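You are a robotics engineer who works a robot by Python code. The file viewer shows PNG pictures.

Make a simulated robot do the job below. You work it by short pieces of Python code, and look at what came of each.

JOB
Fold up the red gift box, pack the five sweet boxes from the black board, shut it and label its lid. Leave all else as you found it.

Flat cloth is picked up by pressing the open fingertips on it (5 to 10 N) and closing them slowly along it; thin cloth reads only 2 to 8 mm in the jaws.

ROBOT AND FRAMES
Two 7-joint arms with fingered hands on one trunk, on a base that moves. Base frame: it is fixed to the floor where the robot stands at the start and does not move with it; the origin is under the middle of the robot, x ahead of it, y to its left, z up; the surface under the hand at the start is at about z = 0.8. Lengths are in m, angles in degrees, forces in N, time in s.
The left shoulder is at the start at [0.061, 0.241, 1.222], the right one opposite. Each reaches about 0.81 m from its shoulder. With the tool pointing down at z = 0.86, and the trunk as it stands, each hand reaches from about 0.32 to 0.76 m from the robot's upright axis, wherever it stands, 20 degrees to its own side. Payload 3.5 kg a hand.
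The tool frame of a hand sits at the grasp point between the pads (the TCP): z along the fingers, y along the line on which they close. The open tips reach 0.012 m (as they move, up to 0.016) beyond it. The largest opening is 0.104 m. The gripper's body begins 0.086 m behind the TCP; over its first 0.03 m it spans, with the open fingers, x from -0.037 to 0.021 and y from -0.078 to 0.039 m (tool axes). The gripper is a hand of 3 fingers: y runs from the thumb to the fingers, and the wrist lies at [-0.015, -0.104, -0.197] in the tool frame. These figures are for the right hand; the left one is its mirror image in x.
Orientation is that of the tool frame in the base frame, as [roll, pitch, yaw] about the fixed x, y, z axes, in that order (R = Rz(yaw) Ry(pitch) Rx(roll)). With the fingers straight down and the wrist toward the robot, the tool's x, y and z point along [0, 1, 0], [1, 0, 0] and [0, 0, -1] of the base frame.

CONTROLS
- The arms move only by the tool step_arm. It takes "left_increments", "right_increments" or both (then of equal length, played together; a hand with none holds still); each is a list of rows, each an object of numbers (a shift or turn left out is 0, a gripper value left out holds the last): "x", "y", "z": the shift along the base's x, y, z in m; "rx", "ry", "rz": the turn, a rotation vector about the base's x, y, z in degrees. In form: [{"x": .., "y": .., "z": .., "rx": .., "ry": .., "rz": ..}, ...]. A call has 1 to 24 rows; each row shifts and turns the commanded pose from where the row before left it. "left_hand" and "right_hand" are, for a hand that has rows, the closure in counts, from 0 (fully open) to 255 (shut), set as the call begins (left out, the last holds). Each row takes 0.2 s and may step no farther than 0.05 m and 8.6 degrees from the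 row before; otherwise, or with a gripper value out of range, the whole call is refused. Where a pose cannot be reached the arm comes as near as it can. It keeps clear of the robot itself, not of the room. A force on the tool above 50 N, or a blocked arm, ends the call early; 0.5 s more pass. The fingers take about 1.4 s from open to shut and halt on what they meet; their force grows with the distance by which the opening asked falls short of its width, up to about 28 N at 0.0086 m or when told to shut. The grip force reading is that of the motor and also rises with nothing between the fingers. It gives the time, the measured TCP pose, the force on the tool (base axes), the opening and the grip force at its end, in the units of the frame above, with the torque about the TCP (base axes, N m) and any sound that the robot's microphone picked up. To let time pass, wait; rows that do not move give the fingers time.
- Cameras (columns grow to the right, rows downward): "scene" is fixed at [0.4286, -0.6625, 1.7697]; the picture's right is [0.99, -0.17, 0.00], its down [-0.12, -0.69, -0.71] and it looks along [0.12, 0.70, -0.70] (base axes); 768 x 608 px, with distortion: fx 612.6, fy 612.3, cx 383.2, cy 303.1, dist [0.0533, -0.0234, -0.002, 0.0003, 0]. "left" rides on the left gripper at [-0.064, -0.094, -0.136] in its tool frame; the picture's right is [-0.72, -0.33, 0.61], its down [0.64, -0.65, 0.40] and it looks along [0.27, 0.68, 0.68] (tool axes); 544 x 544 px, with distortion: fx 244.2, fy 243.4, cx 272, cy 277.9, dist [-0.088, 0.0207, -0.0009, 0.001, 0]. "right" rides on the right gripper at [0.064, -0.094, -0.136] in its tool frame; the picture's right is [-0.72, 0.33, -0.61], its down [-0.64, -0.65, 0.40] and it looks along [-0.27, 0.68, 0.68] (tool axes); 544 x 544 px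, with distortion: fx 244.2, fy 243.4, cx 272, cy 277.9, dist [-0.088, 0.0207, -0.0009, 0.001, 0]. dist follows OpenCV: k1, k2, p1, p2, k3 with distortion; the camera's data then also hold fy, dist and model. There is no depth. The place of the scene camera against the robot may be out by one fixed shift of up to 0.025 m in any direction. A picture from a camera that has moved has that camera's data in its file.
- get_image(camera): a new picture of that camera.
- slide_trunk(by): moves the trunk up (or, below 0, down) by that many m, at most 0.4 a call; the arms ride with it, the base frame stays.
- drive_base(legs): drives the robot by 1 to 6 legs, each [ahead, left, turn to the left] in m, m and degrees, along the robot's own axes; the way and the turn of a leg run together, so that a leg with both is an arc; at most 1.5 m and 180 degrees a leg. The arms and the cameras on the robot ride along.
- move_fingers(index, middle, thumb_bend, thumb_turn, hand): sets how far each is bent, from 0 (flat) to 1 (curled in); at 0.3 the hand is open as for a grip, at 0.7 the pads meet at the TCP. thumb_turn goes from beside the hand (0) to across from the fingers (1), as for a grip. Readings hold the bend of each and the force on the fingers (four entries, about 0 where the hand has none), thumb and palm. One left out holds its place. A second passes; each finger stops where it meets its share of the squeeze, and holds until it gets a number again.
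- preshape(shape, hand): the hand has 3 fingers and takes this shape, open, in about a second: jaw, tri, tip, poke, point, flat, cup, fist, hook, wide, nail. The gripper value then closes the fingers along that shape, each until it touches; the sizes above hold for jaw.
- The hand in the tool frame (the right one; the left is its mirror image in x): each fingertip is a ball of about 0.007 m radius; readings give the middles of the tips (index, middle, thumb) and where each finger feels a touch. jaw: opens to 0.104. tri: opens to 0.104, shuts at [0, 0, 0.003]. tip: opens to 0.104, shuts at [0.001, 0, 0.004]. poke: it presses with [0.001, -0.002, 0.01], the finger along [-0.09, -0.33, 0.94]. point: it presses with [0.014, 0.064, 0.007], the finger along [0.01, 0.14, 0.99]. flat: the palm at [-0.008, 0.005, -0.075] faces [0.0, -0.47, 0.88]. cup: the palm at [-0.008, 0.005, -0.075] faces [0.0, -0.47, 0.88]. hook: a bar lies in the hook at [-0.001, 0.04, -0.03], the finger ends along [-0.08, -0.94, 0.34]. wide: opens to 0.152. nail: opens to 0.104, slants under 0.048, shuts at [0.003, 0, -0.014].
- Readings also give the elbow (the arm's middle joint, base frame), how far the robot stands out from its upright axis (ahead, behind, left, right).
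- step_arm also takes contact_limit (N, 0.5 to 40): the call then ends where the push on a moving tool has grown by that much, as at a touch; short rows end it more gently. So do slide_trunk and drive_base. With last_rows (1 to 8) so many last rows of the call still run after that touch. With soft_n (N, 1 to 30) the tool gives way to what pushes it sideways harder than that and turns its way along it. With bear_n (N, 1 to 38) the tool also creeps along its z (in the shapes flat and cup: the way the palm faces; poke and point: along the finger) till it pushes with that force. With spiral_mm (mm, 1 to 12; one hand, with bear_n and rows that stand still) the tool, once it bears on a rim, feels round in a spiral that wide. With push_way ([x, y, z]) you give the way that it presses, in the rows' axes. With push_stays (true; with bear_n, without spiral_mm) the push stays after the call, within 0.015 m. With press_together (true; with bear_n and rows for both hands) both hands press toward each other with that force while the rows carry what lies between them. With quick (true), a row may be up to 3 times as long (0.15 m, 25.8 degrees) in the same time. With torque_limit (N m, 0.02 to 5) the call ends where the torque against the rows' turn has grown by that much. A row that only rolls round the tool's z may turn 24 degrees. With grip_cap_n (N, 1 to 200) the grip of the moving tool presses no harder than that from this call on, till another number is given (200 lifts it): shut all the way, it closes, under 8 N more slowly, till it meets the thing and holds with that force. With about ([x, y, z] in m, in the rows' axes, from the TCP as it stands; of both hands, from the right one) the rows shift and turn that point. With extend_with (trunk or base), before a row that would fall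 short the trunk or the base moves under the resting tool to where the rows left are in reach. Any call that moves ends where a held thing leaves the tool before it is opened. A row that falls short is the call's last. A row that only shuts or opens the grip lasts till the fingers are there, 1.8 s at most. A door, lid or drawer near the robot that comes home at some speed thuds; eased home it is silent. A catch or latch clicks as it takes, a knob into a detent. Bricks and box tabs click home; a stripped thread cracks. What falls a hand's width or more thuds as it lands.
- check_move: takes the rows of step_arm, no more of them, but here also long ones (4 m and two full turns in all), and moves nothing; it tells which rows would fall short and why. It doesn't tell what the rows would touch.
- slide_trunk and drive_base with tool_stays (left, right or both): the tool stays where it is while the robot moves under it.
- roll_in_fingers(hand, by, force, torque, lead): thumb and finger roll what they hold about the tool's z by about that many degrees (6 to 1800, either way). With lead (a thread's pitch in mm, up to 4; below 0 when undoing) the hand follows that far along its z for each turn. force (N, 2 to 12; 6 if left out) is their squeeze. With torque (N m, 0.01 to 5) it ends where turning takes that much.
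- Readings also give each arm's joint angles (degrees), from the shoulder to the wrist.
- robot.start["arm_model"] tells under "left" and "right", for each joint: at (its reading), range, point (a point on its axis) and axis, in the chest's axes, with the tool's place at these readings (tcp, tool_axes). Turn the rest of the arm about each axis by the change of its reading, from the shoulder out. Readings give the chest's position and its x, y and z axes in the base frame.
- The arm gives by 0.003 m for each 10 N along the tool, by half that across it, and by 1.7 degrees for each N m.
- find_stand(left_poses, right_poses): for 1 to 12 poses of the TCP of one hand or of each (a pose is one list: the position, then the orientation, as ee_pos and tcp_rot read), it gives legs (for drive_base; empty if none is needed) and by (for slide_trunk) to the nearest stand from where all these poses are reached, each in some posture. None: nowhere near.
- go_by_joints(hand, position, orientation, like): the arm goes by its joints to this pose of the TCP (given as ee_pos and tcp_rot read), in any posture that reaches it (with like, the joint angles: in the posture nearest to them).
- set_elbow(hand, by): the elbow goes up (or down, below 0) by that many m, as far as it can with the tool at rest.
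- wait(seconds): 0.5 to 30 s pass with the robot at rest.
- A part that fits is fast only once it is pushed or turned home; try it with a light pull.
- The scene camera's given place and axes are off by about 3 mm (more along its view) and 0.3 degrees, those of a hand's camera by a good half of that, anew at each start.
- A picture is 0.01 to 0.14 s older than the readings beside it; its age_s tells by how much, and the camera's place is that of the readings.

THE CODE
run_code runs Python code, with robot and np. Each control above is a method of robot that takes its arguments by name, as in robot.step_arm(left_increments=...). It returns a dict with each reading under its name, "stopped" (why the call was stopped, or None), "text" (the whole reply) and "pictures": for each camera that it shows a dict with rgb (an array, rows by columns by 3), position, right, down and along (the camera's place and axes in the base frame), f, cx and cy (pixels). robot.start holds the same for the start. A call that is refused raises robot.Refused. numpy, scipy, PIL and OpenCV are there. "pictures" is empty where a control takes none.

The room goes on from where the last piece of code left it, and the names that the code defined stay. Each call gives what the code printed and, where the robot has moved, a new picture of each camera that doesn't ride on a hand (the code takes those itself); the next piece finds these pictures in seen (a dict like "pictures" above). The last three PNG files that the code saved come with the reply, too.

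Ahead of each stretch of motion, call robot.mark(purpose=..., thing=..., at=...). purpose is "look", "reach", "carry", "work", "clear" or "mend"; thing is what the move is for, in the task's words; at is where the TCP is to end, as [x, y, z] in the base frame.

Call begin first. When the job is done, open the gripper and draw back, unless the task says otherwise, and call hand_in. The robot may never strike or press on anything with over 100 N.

Request:
begin()

```text
The code runs in /workdir/runs/start0.
time_s: 0.0
left_ee_pos: [0.4394, 0.1541, 0.979]
left_tcp_rot: [-180.0, 0.0, 90.0]
left_wrist_force: [-0.1, 0.2, 0.2]
left_wrist_torque: [0.01, 0.03, -0.03]
left_width: 0.1036
left_finger_force: 0.1
left_shape: jaw
left_bend: [0.3, 0.3, 0.3, 0.97]
left_finger forces: [0.1, 0.0, 0.0, 0.0, 0.0, 0.0]
left_fingertips: [[-0.0052, 0.0592, 0.0031], [0.0113, 0.0585, 0.0042], [0.0003, -0.0586, 0.002]]
left_joint angles: [24.9, -4.1, -14.0, 132.5, -9.1, -115.0, 8.2]
left_elbow: [0.1824, 0.2127, 0.944]
right_ee_pos: [0.3915, -0.2992, 0.9671]
right_tcp_rot: [179.9, 0.0, 90.0]
right_wrist_force: [0.1, 0.2, 0.6]
right_wrist_torque: [-0.01, -0.05, -0.01]
right_width: 0.1035
right_finger_force: 0.1
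right_shape: jaw
right_bend: [0.3, 0.3, 0.3, 0.97]
right_finger forces: [0.0, 0.1, 0.1, 0.1, 0.0, 0.1]
right_fingertips: [[0.006, 0.0578, 0.0034], [-0.0108, 0.0584, 0.0038], [0.0002, -0.059, 0.002]]
right_joint angles: [9.5, 39.4, 3.4, 141.5, 34.5, -100.0, 28.3]
right_elbow: [0.1034, -0.4334, 0.9915]
trunk travel left (down, up): [-0.318, 0.436]
robot x, y, heading: [0.0005, -0.0032, -0.0]
stands out: [0.515, 0.24, 0.297, 0.508]
chest position: [0.0407, -0.0005, 1.2252]
chest axes: [[0.9936, 0.0, -0.113], [0.0, 1.0, 0.0], [0.113, 0.0, 0.9936]]
at 0 s; pictures: scene
```

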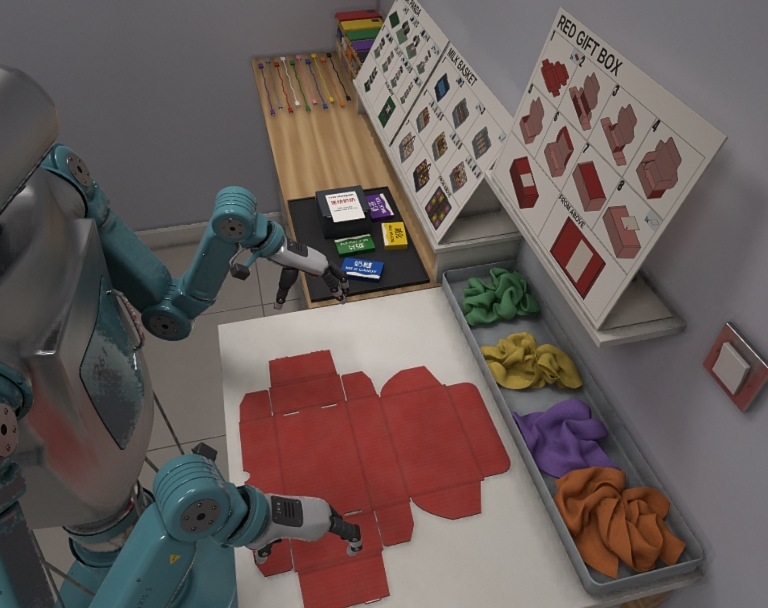

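```python
from PIL import Image
import json
print(robot.start.keys())
print(robot.start.get("arm_model"))
print([m for m in dir(robot) if not m.startswith('_')])
P={}
for c in ["scene","left","right"]:
    r=robot.get_image(camera=c)
    p=r["pictures"][c]
    P[c]=p
    print(c,{k:v for k,v in p.items() if k!='rgb'})
    im=Image.fromarray(p["rgb"])
    im.resize((im.width*2,im.height*2),Image.LANCZOS).save(f"{c}0.png")
```

```text
dict_keys(['stopped', 'text', 'time_s', 'left_ee_pos', 'left_tcp_rot', 'left_wrist_force', 'left_wrist_torque', 'left_width', 'left_finger_force', 'left_shape', 'left_bend', 'left_finger forces', 'left_fingertips', 'left_joint angles', 'left_elbow', 'right_ee_pos', 'right_tcp_rot', 'right_wrist_force', 'right_wrist_torque', 'right_width', 'right_finger_force', 'right_shape', 'right_bend', 'right_finger forces', 'right_fingertips', 'right_joint angles', 'right_elbow', 'trunk travel left (down, up)', 'robot x, y, heading', 'stands out', 'chest position', 'chest axes', 'pictures', 'arm_model'])
{'left': {'at': [24.88, -4.08, -13.99, 132.54, -9.08, -115.04, 8.22], 'range': [[-66.0, 170.0], [-23.0, 147.0], [-147.0, 147.0], [2.0, 144.0], [-164.0, 164.0], [-115.0, 115.0], [-172.0, 172.0]], 'point': [[0.02, 0.1735, 0.0], [0.02, 0.2405, 0.0], [0.058, 0.2341, -0.0819], [0.1716, 0.2121, -0.2608], [0.2295, 0.1944, -0.1894], [0.2976, 0.1699, -0.0144], [0.3354, 0.1699, -0.0543]], 'axis': [[0.0, -1.0, 0.0], [0.9072, 0.0, 0.4206], [-0.4196, 0.0712, 0.9049], [-0.2484, -0.9679, -0.039], [-0.3597, 0.1296, -0.924], [-0.1034, -0.9898, -0.0985], [-0.6879, -0.0004, 0.7258]], 'slides': [False, False, False, False, False, False, False], 'tcp': [0.4236, 0.1549, -0.1987], 'tool_axes': [[-0.0004, 1.0, 0.0002], [0.9936, 0.0003, 0.1126], [0.1126, 0.0003, -0.9936]]}, 'right':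 {'at': [9.54, 39.37, 3.36, 141.48, 34.52, -100.0, 28.34], 'range': [[-66.0, 170.0], [-23.0, 147.0], [-147.0, 147.0], [2.0, 144.0], [-164.0, 164.0], [-115.0, 115.0], [-172.0, 172.0]], 'point': [[0.02, -0.1735, 0.0], [0.02, -0.2405, 0.0], [0.0316, -0.2979, -0.069], [0.0867, -0.4331, -0.2241], [0.1564, -0.4038, -0.1689], [0.2527, -0.3152, -0.0321], [0.2906, -0.3152, -0.072]], 'axis': [[0.0, -1.0, 0.0], [-0.9862, 0.0, -0.1657], [0.1281, -0.6343, -0.7624], [-0.1627, -0.7717, 0.6148], [0.5091, 0.4681, 0.7223], [0.3448, -0.8798, 0.3271], [0.6882, 0.0, -0.7255]], 'slides': [False, False, False, False, False, False, False], 'tcp': [0.3788, -0.3001, -0.2163], 'tool_axes': [[-0.0005, 1.0, -0.0005], [0.9936, 0.0006, 0.113], [0.113, -0.0004, -0.9936]]}}
['Refused', 'start']
scene {'position': array([ 0.4286, -0.6625,  1.7697]), 'right': array([ 0.9853, -0.171 ,  0.    ]), 'down': array([-0.1196, -0.689 , -0.7148]), 'along': array([ 0.1222,  0.7043, -0.6993]), 'f': 612.6, 'cx': 383.2, 'cy': 303.1, 'fy': 612.3, 'dist': array([ 0.0533, -0.0234, -0.002 ,  0.0003,  0.    ]), 'model': 'radial', 'age_s': 0.031}
left {'position': array([0.3451, 0.0907, 1.1153]), 'right': array([-0.325 , -0.7198, -0.6135]), 'down': array([-0.653,  0.64 , -0.405]), 'along': array([ 0.6841,  0.269 , -0.678 ]), 'f': 244.2, 'cx': 272.0, 'cy': 277.9, 'fy': 243.4, 'dist': array([-0.088 ,  0.0207, -0.0009,  0.001 ,  0.    ]), 'model': 'radial', 'age_s': 0.036}
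right {'position': array([ 0.2975, -0.2363,  1.1015]), 'right': array([ 0.3285, -0.7184,  0.6132]), 'down': array([-0.6525, -0.642 , -0.4026]), 'along': array([ 0.6829, -0.2678, -0.6797]), 'f': 244.2, 'cx': 272.0, 'cy': 277.9, 'fy': 243.4, 'dist': array([-0.088 ,  0.0207, -0.0009,  0.001 ,  0.    ]), 'model': 'radial', 'age_s': 0.033}
at 0 s; pictures: scene0.png, left0.png, right0.png
```

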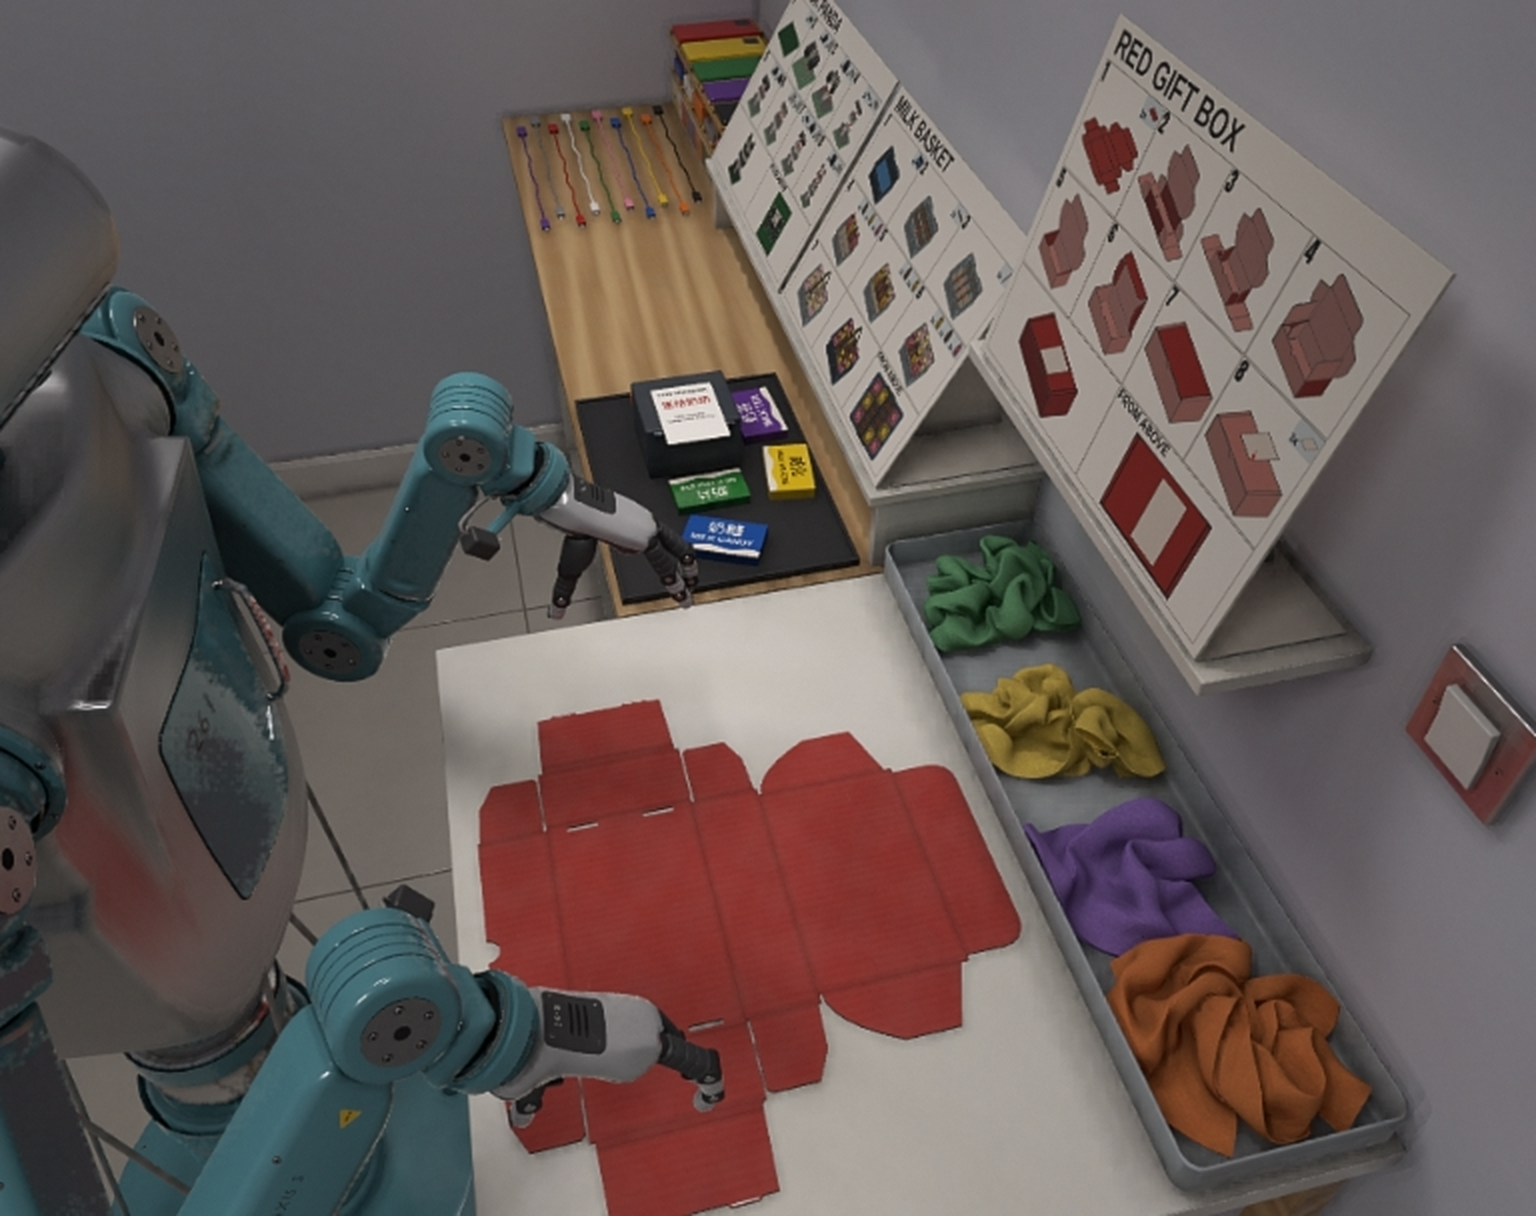

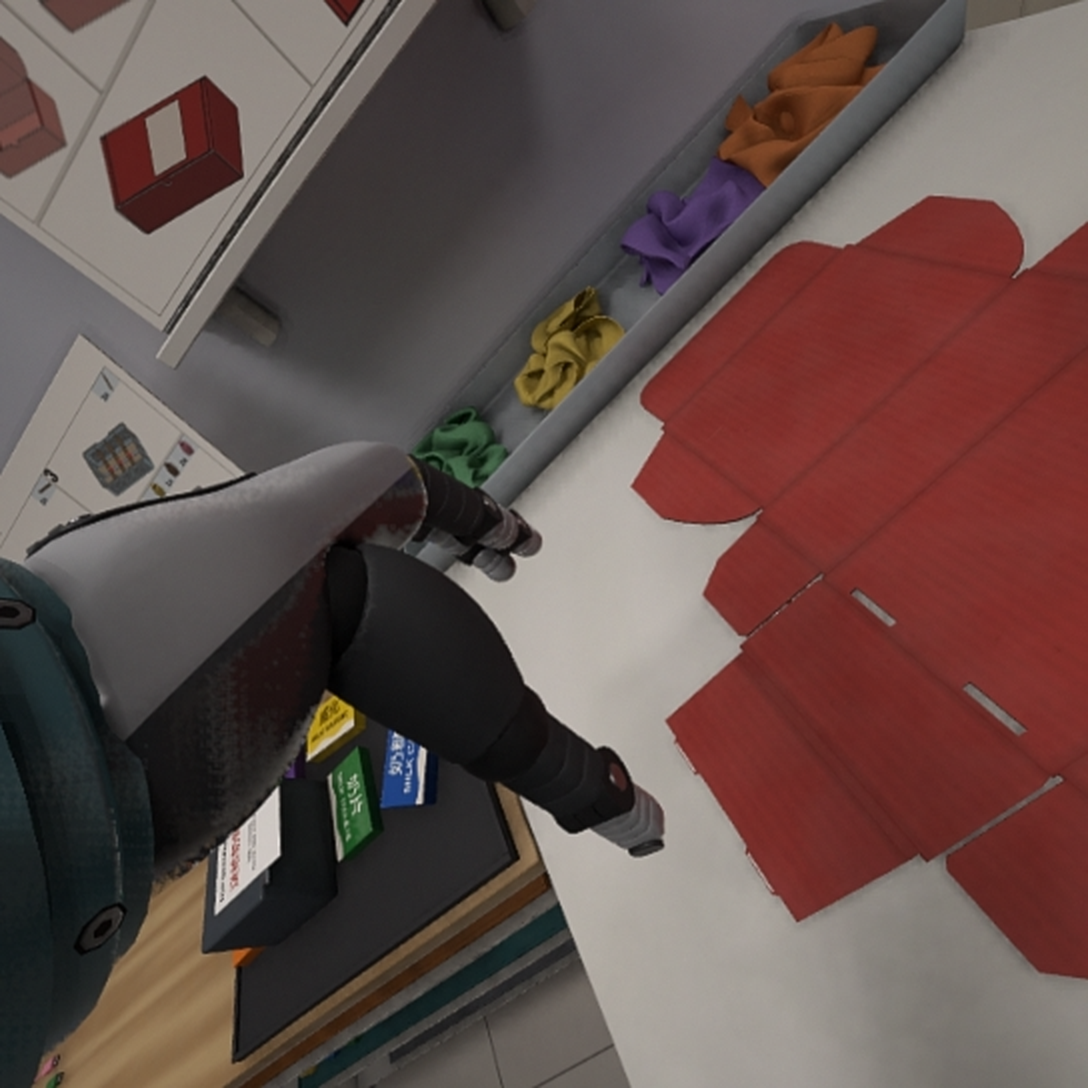

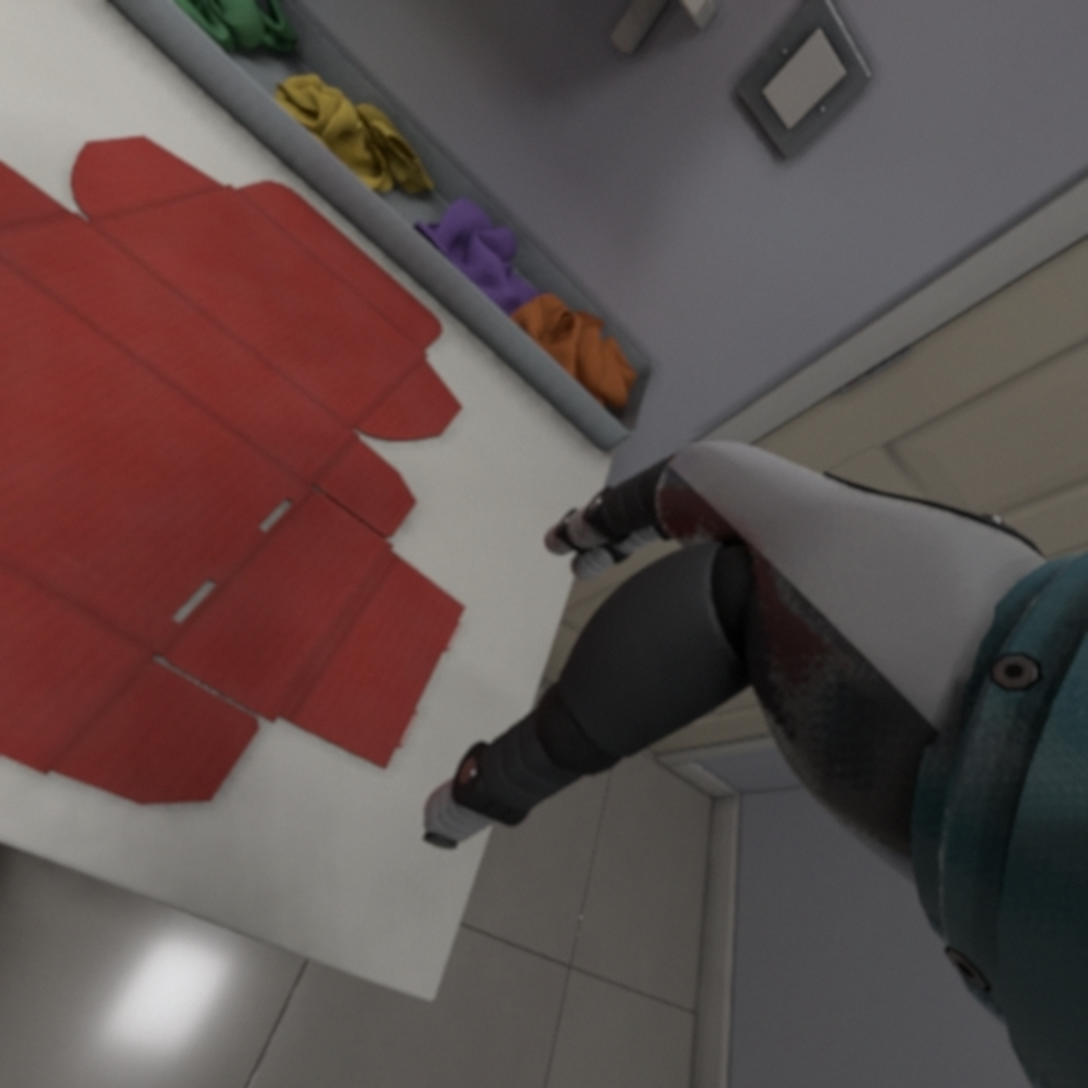

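```python
import cv2, numpy as np
from scipy.spatial.transform import Rotation as Rot
def grab(c,n=1):
    ps=[robot.get_image(camera=c)["pictures"][c] for _ in range(n)]
    p=dict(ps[-1])
    p['rgb']=np.mean([q['rgb'].astype(np.float32) for q in ps],0).round().astype(np.uint8)
    return p
def Kd(p):
    return np.array([[p['f'],0,p['cx']],[0,p['fy'],p['cy']],[0,0,1.]]),np.array(p['dist'],float)
def Rc(p):
    R=np.array([p['right'],p['down'],p['along']],float)
    U,_,Vt=np.linalg.svd(R); return U@Vt
def proj(p,X):
    X=np.asarray(X,float); sh=X.shape
    Y=(X.reshape(-1,3)-p['position'])@Rc(p).T
    x=Y[:,0]/Y[:,2]; y=Y[:,1]/Y[:,2]
    k1,k2,p1,p2,k3=p['dist']
    r2=x*x+y*y; rad=1+k1*r2+k2*r2**2+k3*r2**3
    xd=x*rad+2*p1*x*y+p2*(r2+2*x*x); yd=y*rad+p1*(r2+2*y*y)+2*p2*x*y
    uv=np.stack([p['f']*xd+p['cx'],p['fy']*yd+p['cy']],-1)
    uv[(Y[:,2]<=0)|(r2>4)]=-1e4
    return uv.reshape(sh[:-1]+(2,))
def ray(p,uv):
    K,d=Kd(p)
    u=cv2.undistortPointsIter(np.array(uv,float).reshape(-1,1,2),K,d,None,None,(3,100,1e-9)).reshape(-1,2)
    v=np.c_[u,np.ones(len(u))]@Rc(p)
    return v/np.linalg.norm(v,axis=1,keepdims=True)
def onz(p,uv,z):
    v=ray(p,uv); t=(z-p['position'][2])/v[:,2]
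    return p['position']+v*t[:,None]
def tri(*obs):
    A=np.zeros((3,3));b=np.zeros(3)
    for p,uv in obs:
        v=ray(p,uv)[0]; M=np.eye(3)-np.outer(v,v); A+=M; b+=M@p['position']
    X=np.linalg.solve(A,b)
    return X,[np.round(proj(p,X)-np.array(uv),1) for p,uv in obs]
def ortho(p,z,x0,x1,y0,y1,res=0.0005,grid=0.05):
    # image: up=+x, left=+y
    xs=np.arange(x1,x0,-res); ys=np.arange(y1,y0,-res)
    X,Y=np.meshgrid(xs,ys,indexing='ij')
    uv=proj(p,np.stack([X,Y,np.full_like(X,z)],-1)).astype(np.float32)
    im=cv2.remap(p['rgb'],uv[...,0],uv[...,1],cv2.INTER_CUBIC)
    im=np.ascontiguousarray(im)
    if grid:
        for gx in np.arange(np.ceil(x0/grid)*grid,x1,grid):
            r=int(round((x1-gx)/res))
            cv2.putText(im,f"{gx:.2f}",(2,r+4),cv2.FONT_HERSHEY_SIMPLEX,0.45,(0,255,255),1)
            for gy in np.arange(np.ceil(y0/grid)*grid,y1,grid):
                c=int(round((y1-gy)/res)); cv2.drawMarker(im,(c,r),(0,255,255),cv2.MARKER_CROSS,7,1)
        for gy in np.arange(np.ceil(y0/grid)*grid,y1,grid):
            c=int(round((y1-gy)/res)); cv2.putText(im,f"{gy:.2f}",(c-18,12),cv2.FONT_HERSHEY_SIMPLEX,0.45,(0,255,255),1)
    return im
def save(n,im): Image.fromarray(im).save(n)
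def crop(p,u0,v0,u1,v1,s=4,g=1.0):
    im=p['rgb'][v0:v1,u0:u1]
    im=cv2.resize(im,None,fx=s,fy=s,interpolation=cv2.INTER_CUBIC)
    if g!=1: im=(255*(im/255.)**g).astype(np.uint8)
    return im
S0=grab('scene',8); L0=grab('left',8); R0=grab('right',8)
src=np.float32([[1121,14],[1456,274],[1196,660],[978,342]])/2
dst=np.float32([[0,0],[1400,0],[1400,1100],[0,1100]])
H=cv2.getPerspectiveTransform(src,dst)
b=cv2.warpPerspective(S0['rgb'],H,(1400,1100),flags=cv2.INTER_CUBIC)
save('board.png',(255*(b/255.)**0.7).astype(np.uint8))
save('orthoS.png',ortho(S0,0.8,0.2,0.85,-0.45,0.35,0.0006))
save('blk.png',crop(S0,270,170,450,320,7,0.7))
```

```text
at 0 s; pictures: board.png, orthoS.png, blk.png
```

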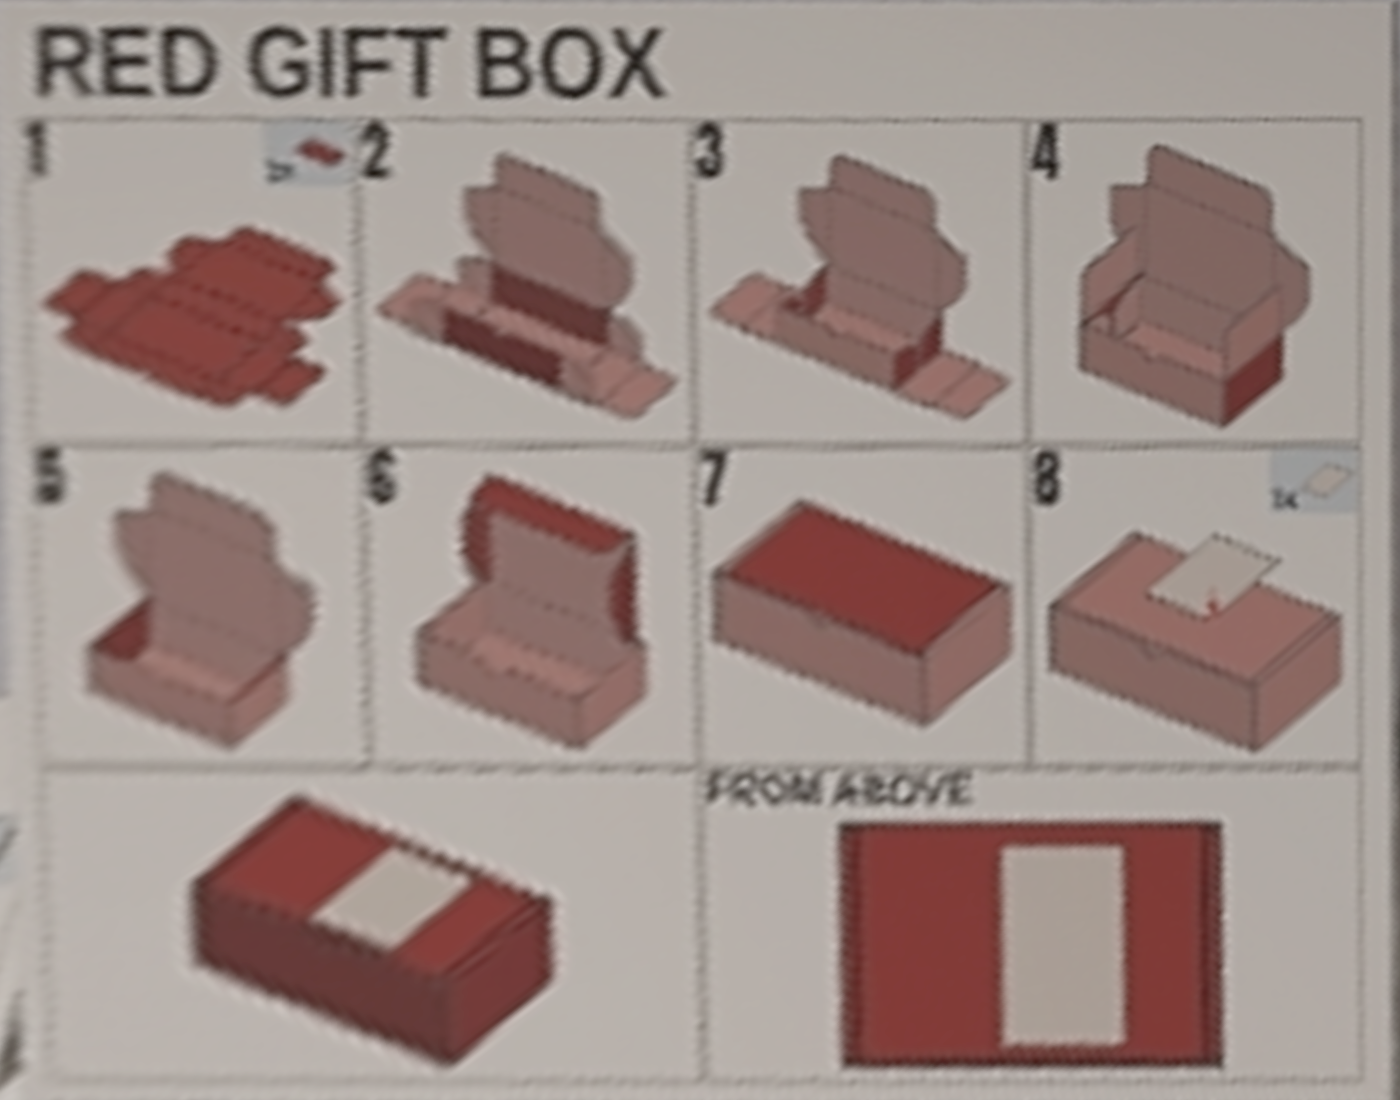

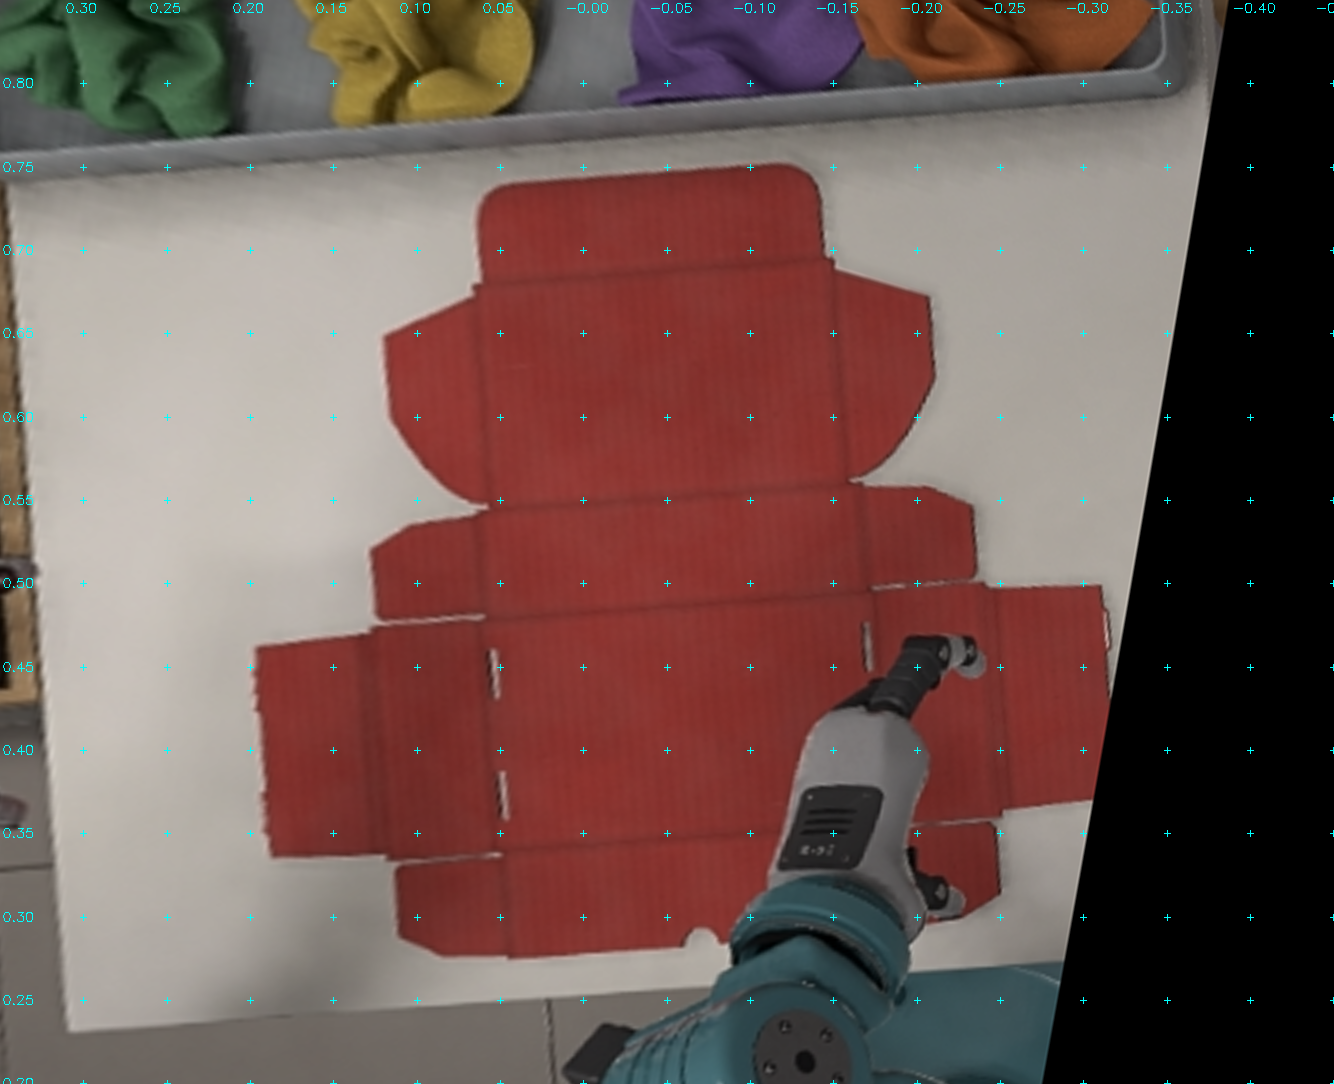

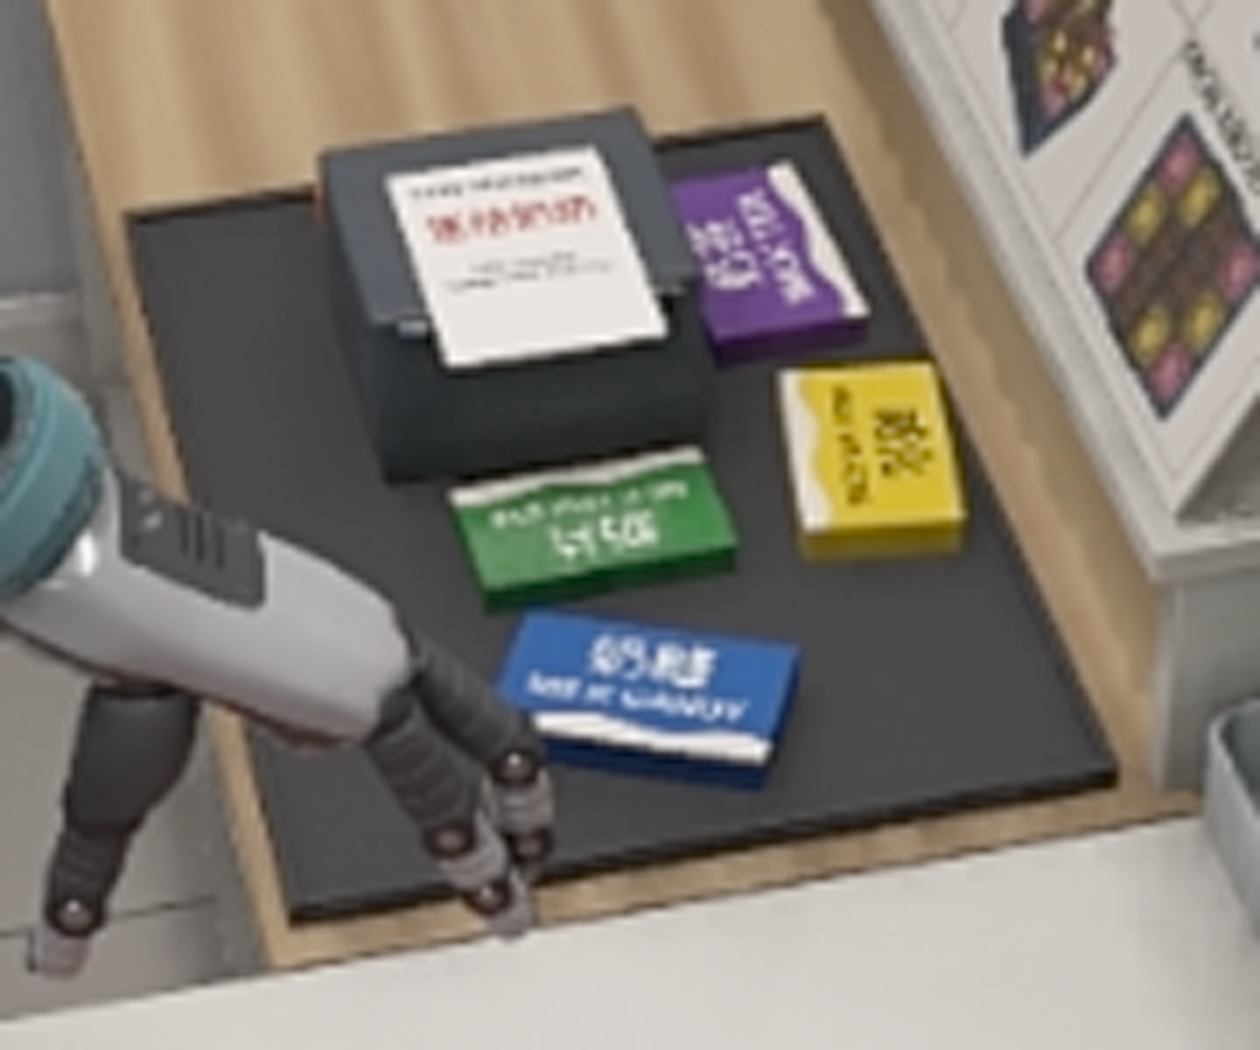

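```python
pts={
'lidL_out_front':((633,486),(146,136),(849,732)),
'lid_flapL_corner':((663,427),(232,186),(891,770)),
'back_lid_L':((759,511),(88,219),(760,793)),
'back_lid_R':((1017,275),(356,432),(821,996)),
'lidR_out_front':((929,196),(462,406),(961,1026)),
'lidR_out_back':((993,201),(440,435),(908,1039)),
}
for k,(l,r,s) in pts.items():
    X,e=tri((L0,np.array(l)/2-0.25),(R0,np.array(r)/2-0.25))
    X2,e2=tri((L0,np.array(l)/2-0.25),(R0,np.array(r)/2-0.25),(S0,np.array(s)/2-0.25))
    print(k,X.round(4),e,X2.round(4),e2, onz(S0,np.array(s)/2-0.25,X[2]).round(4))
save('oL.png',ortho(L0,0.8,0.2,0.85,-0.45,0.35,0.0006))
save('oR.png',ortho(R0,0.8,0.2,0.85,-0.45,0.35,0.0006))
```

```text
lidL_out_front [0.6514 0.1101 0.8034] [array([0.2, 0.3]), array([ 0.3, -0.2])] [0.6483 0.1099 0.8068] [array([0.1, 0.2]), array([-1.3, -2.3]), array([0.5, 1.3])] [[0.6487 0.1161 0.8034]]
lid_flapL_corner [0.6823 0.0566 0.8024] [array([0.4, 0.5]), array([ 0.5, -0.5])] [0.6788 0.0567 0.8057] [array([0.5, 0.4]), array([-0.7, -2. ]), array([0.5, 1.1])] [[0.6793 0.062  0.8024]]
back_lid_L [0.5514 0.052  0.7997] [array([0.4, 0.6]), array([ 0.7, -0.4])] [0.5478 0.0519 0.8042] [array([1. , 0.6]), array([-2.1, -2.9]), array([1. , 1.1])] [[0.5468 0.0583 0.7997]]
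back_lid_R [ 0.5642 -0.1696  0.802 ] [array([0.5, 0.7]), array([ 0.5, -0.4])] [ 0.5615 -0.1673  0.806 ] [array([1.2, 0. ]), array([-0.8, -2.1]), array([0.4, 1.6])] [[ 0.562  -0.1624  0.802 ]]
lidR_out_front [ 0.6723 -0.2116  0.8055] [array([0.4, 0.6]), array([ 0.5, -0.4])] [ 0.6707 -0.2109  0.8068] [array([0.8, 0.4]), array([ 0.1, -0.7]), array([0.3, 0.2])] [[ 0.6706 -0.2099  0.8055]]
lidR_out_back [ 0.6242 -0.216   0.8044] [array([0.6, 1. ]), array([ 0.7, -0.6])] [ 0.6236 -0.215   0.8057] [array([0.4, 0.9]), array([ 0.5, -1.3]), array([-0.2,  0.9])] [[ 0.6246 -0.213   0.8044]]
at 0 s; pictures: oL.png, oR.png
```

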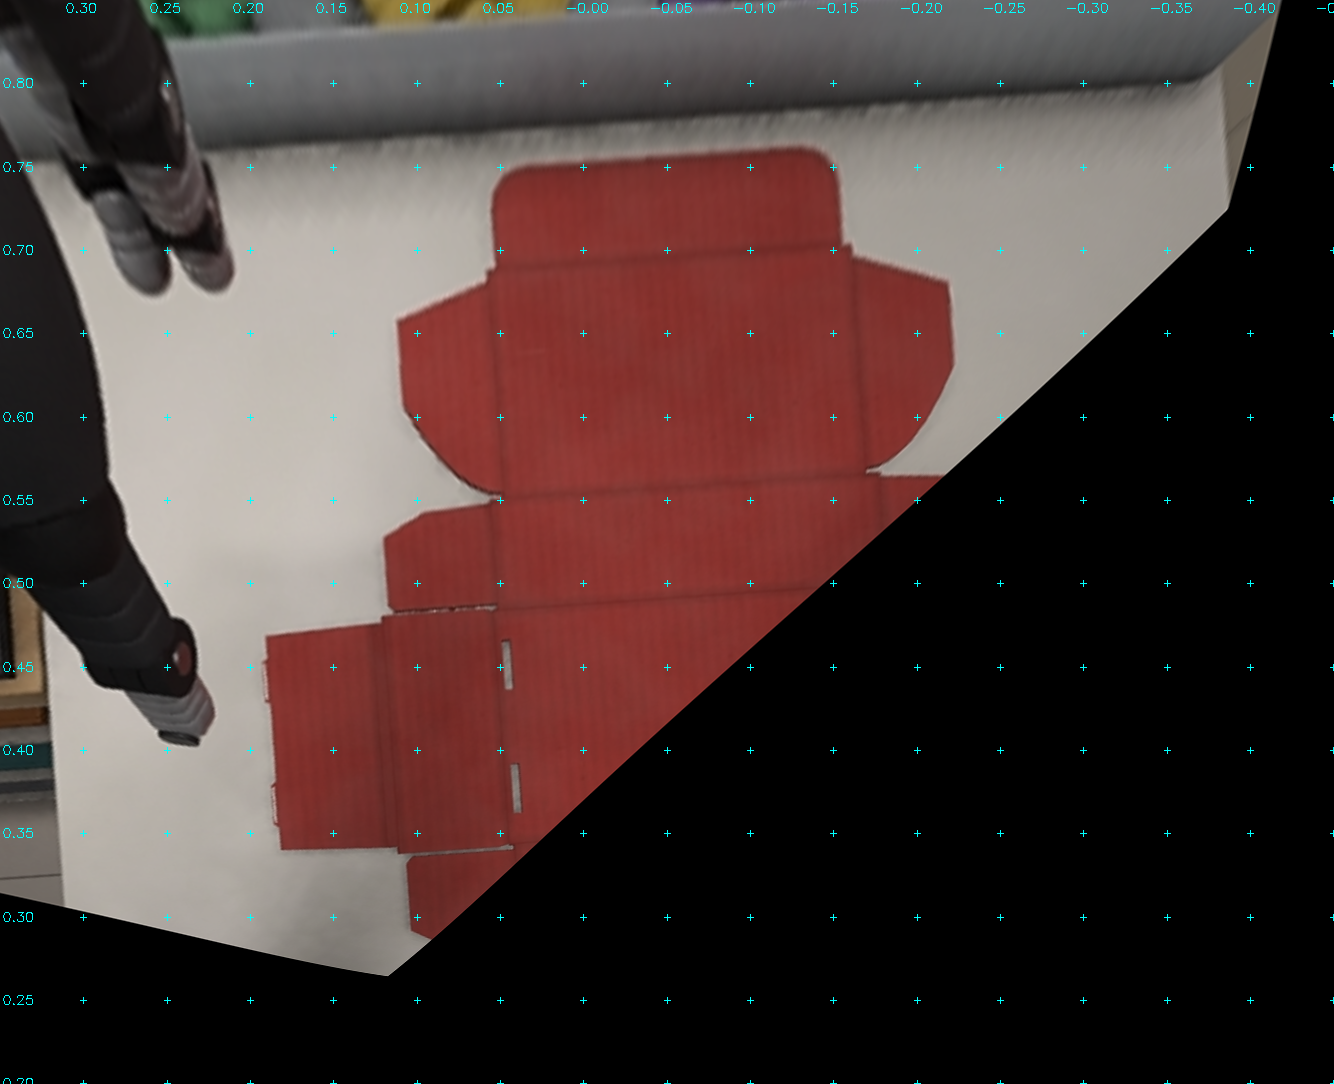

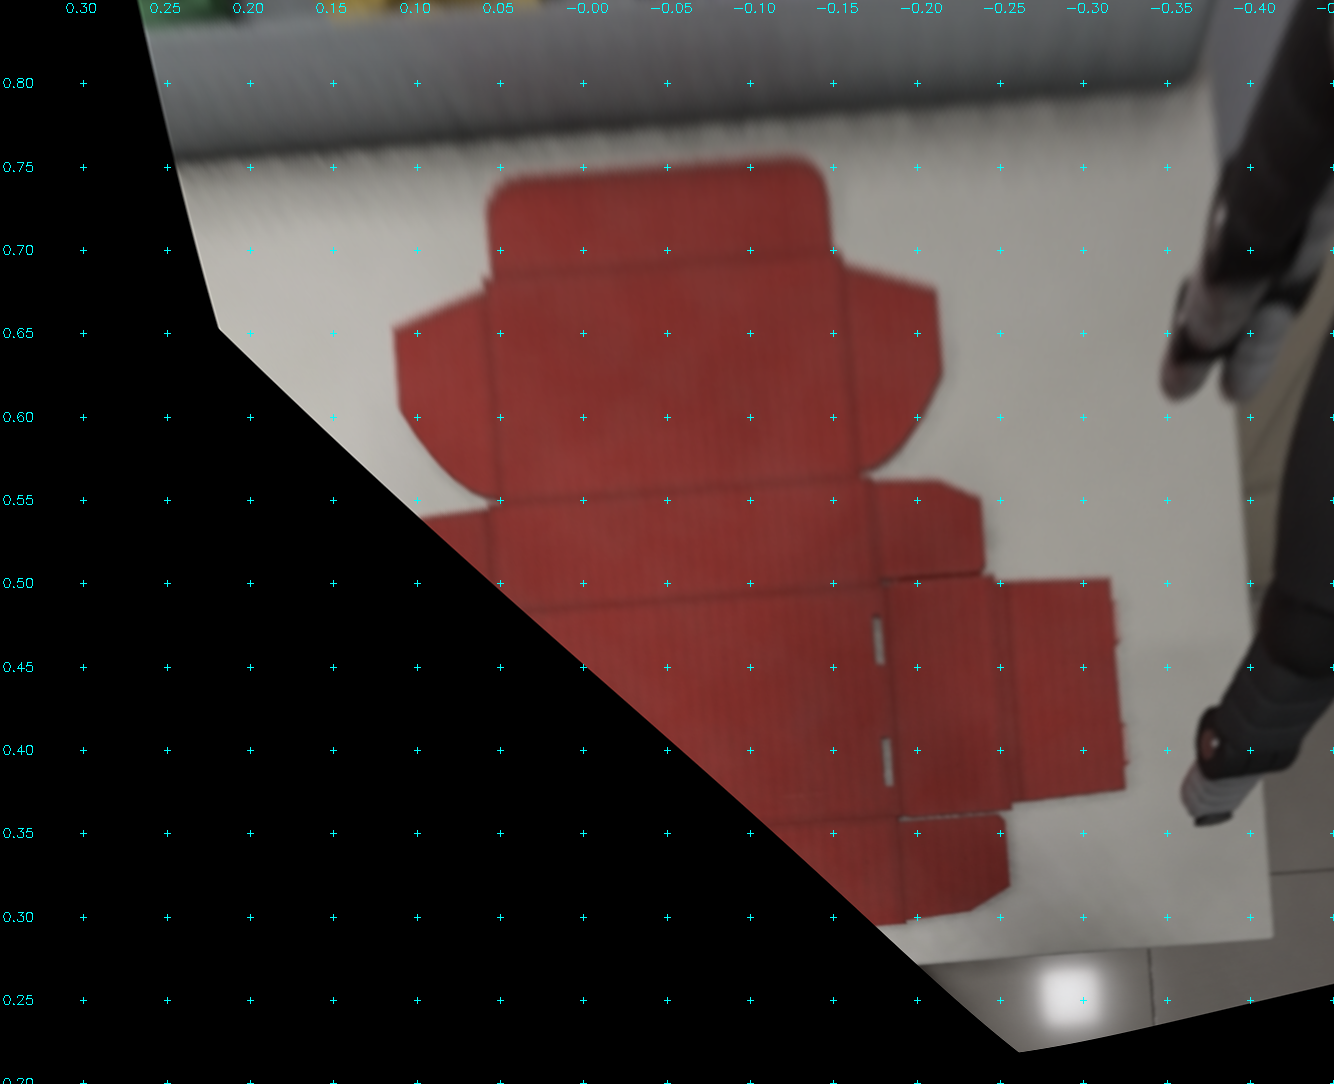

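```python
save('a.png',crop(L0,300,230,544,500,5,0.7))
save('b.png',crop(R0,0,190,260,420,5,0.7))
save('c.png',crop(S0,220,330,530,608,4,0.7))
```

```text
at 0 s; pictures: a.png, b.png, c.png
```

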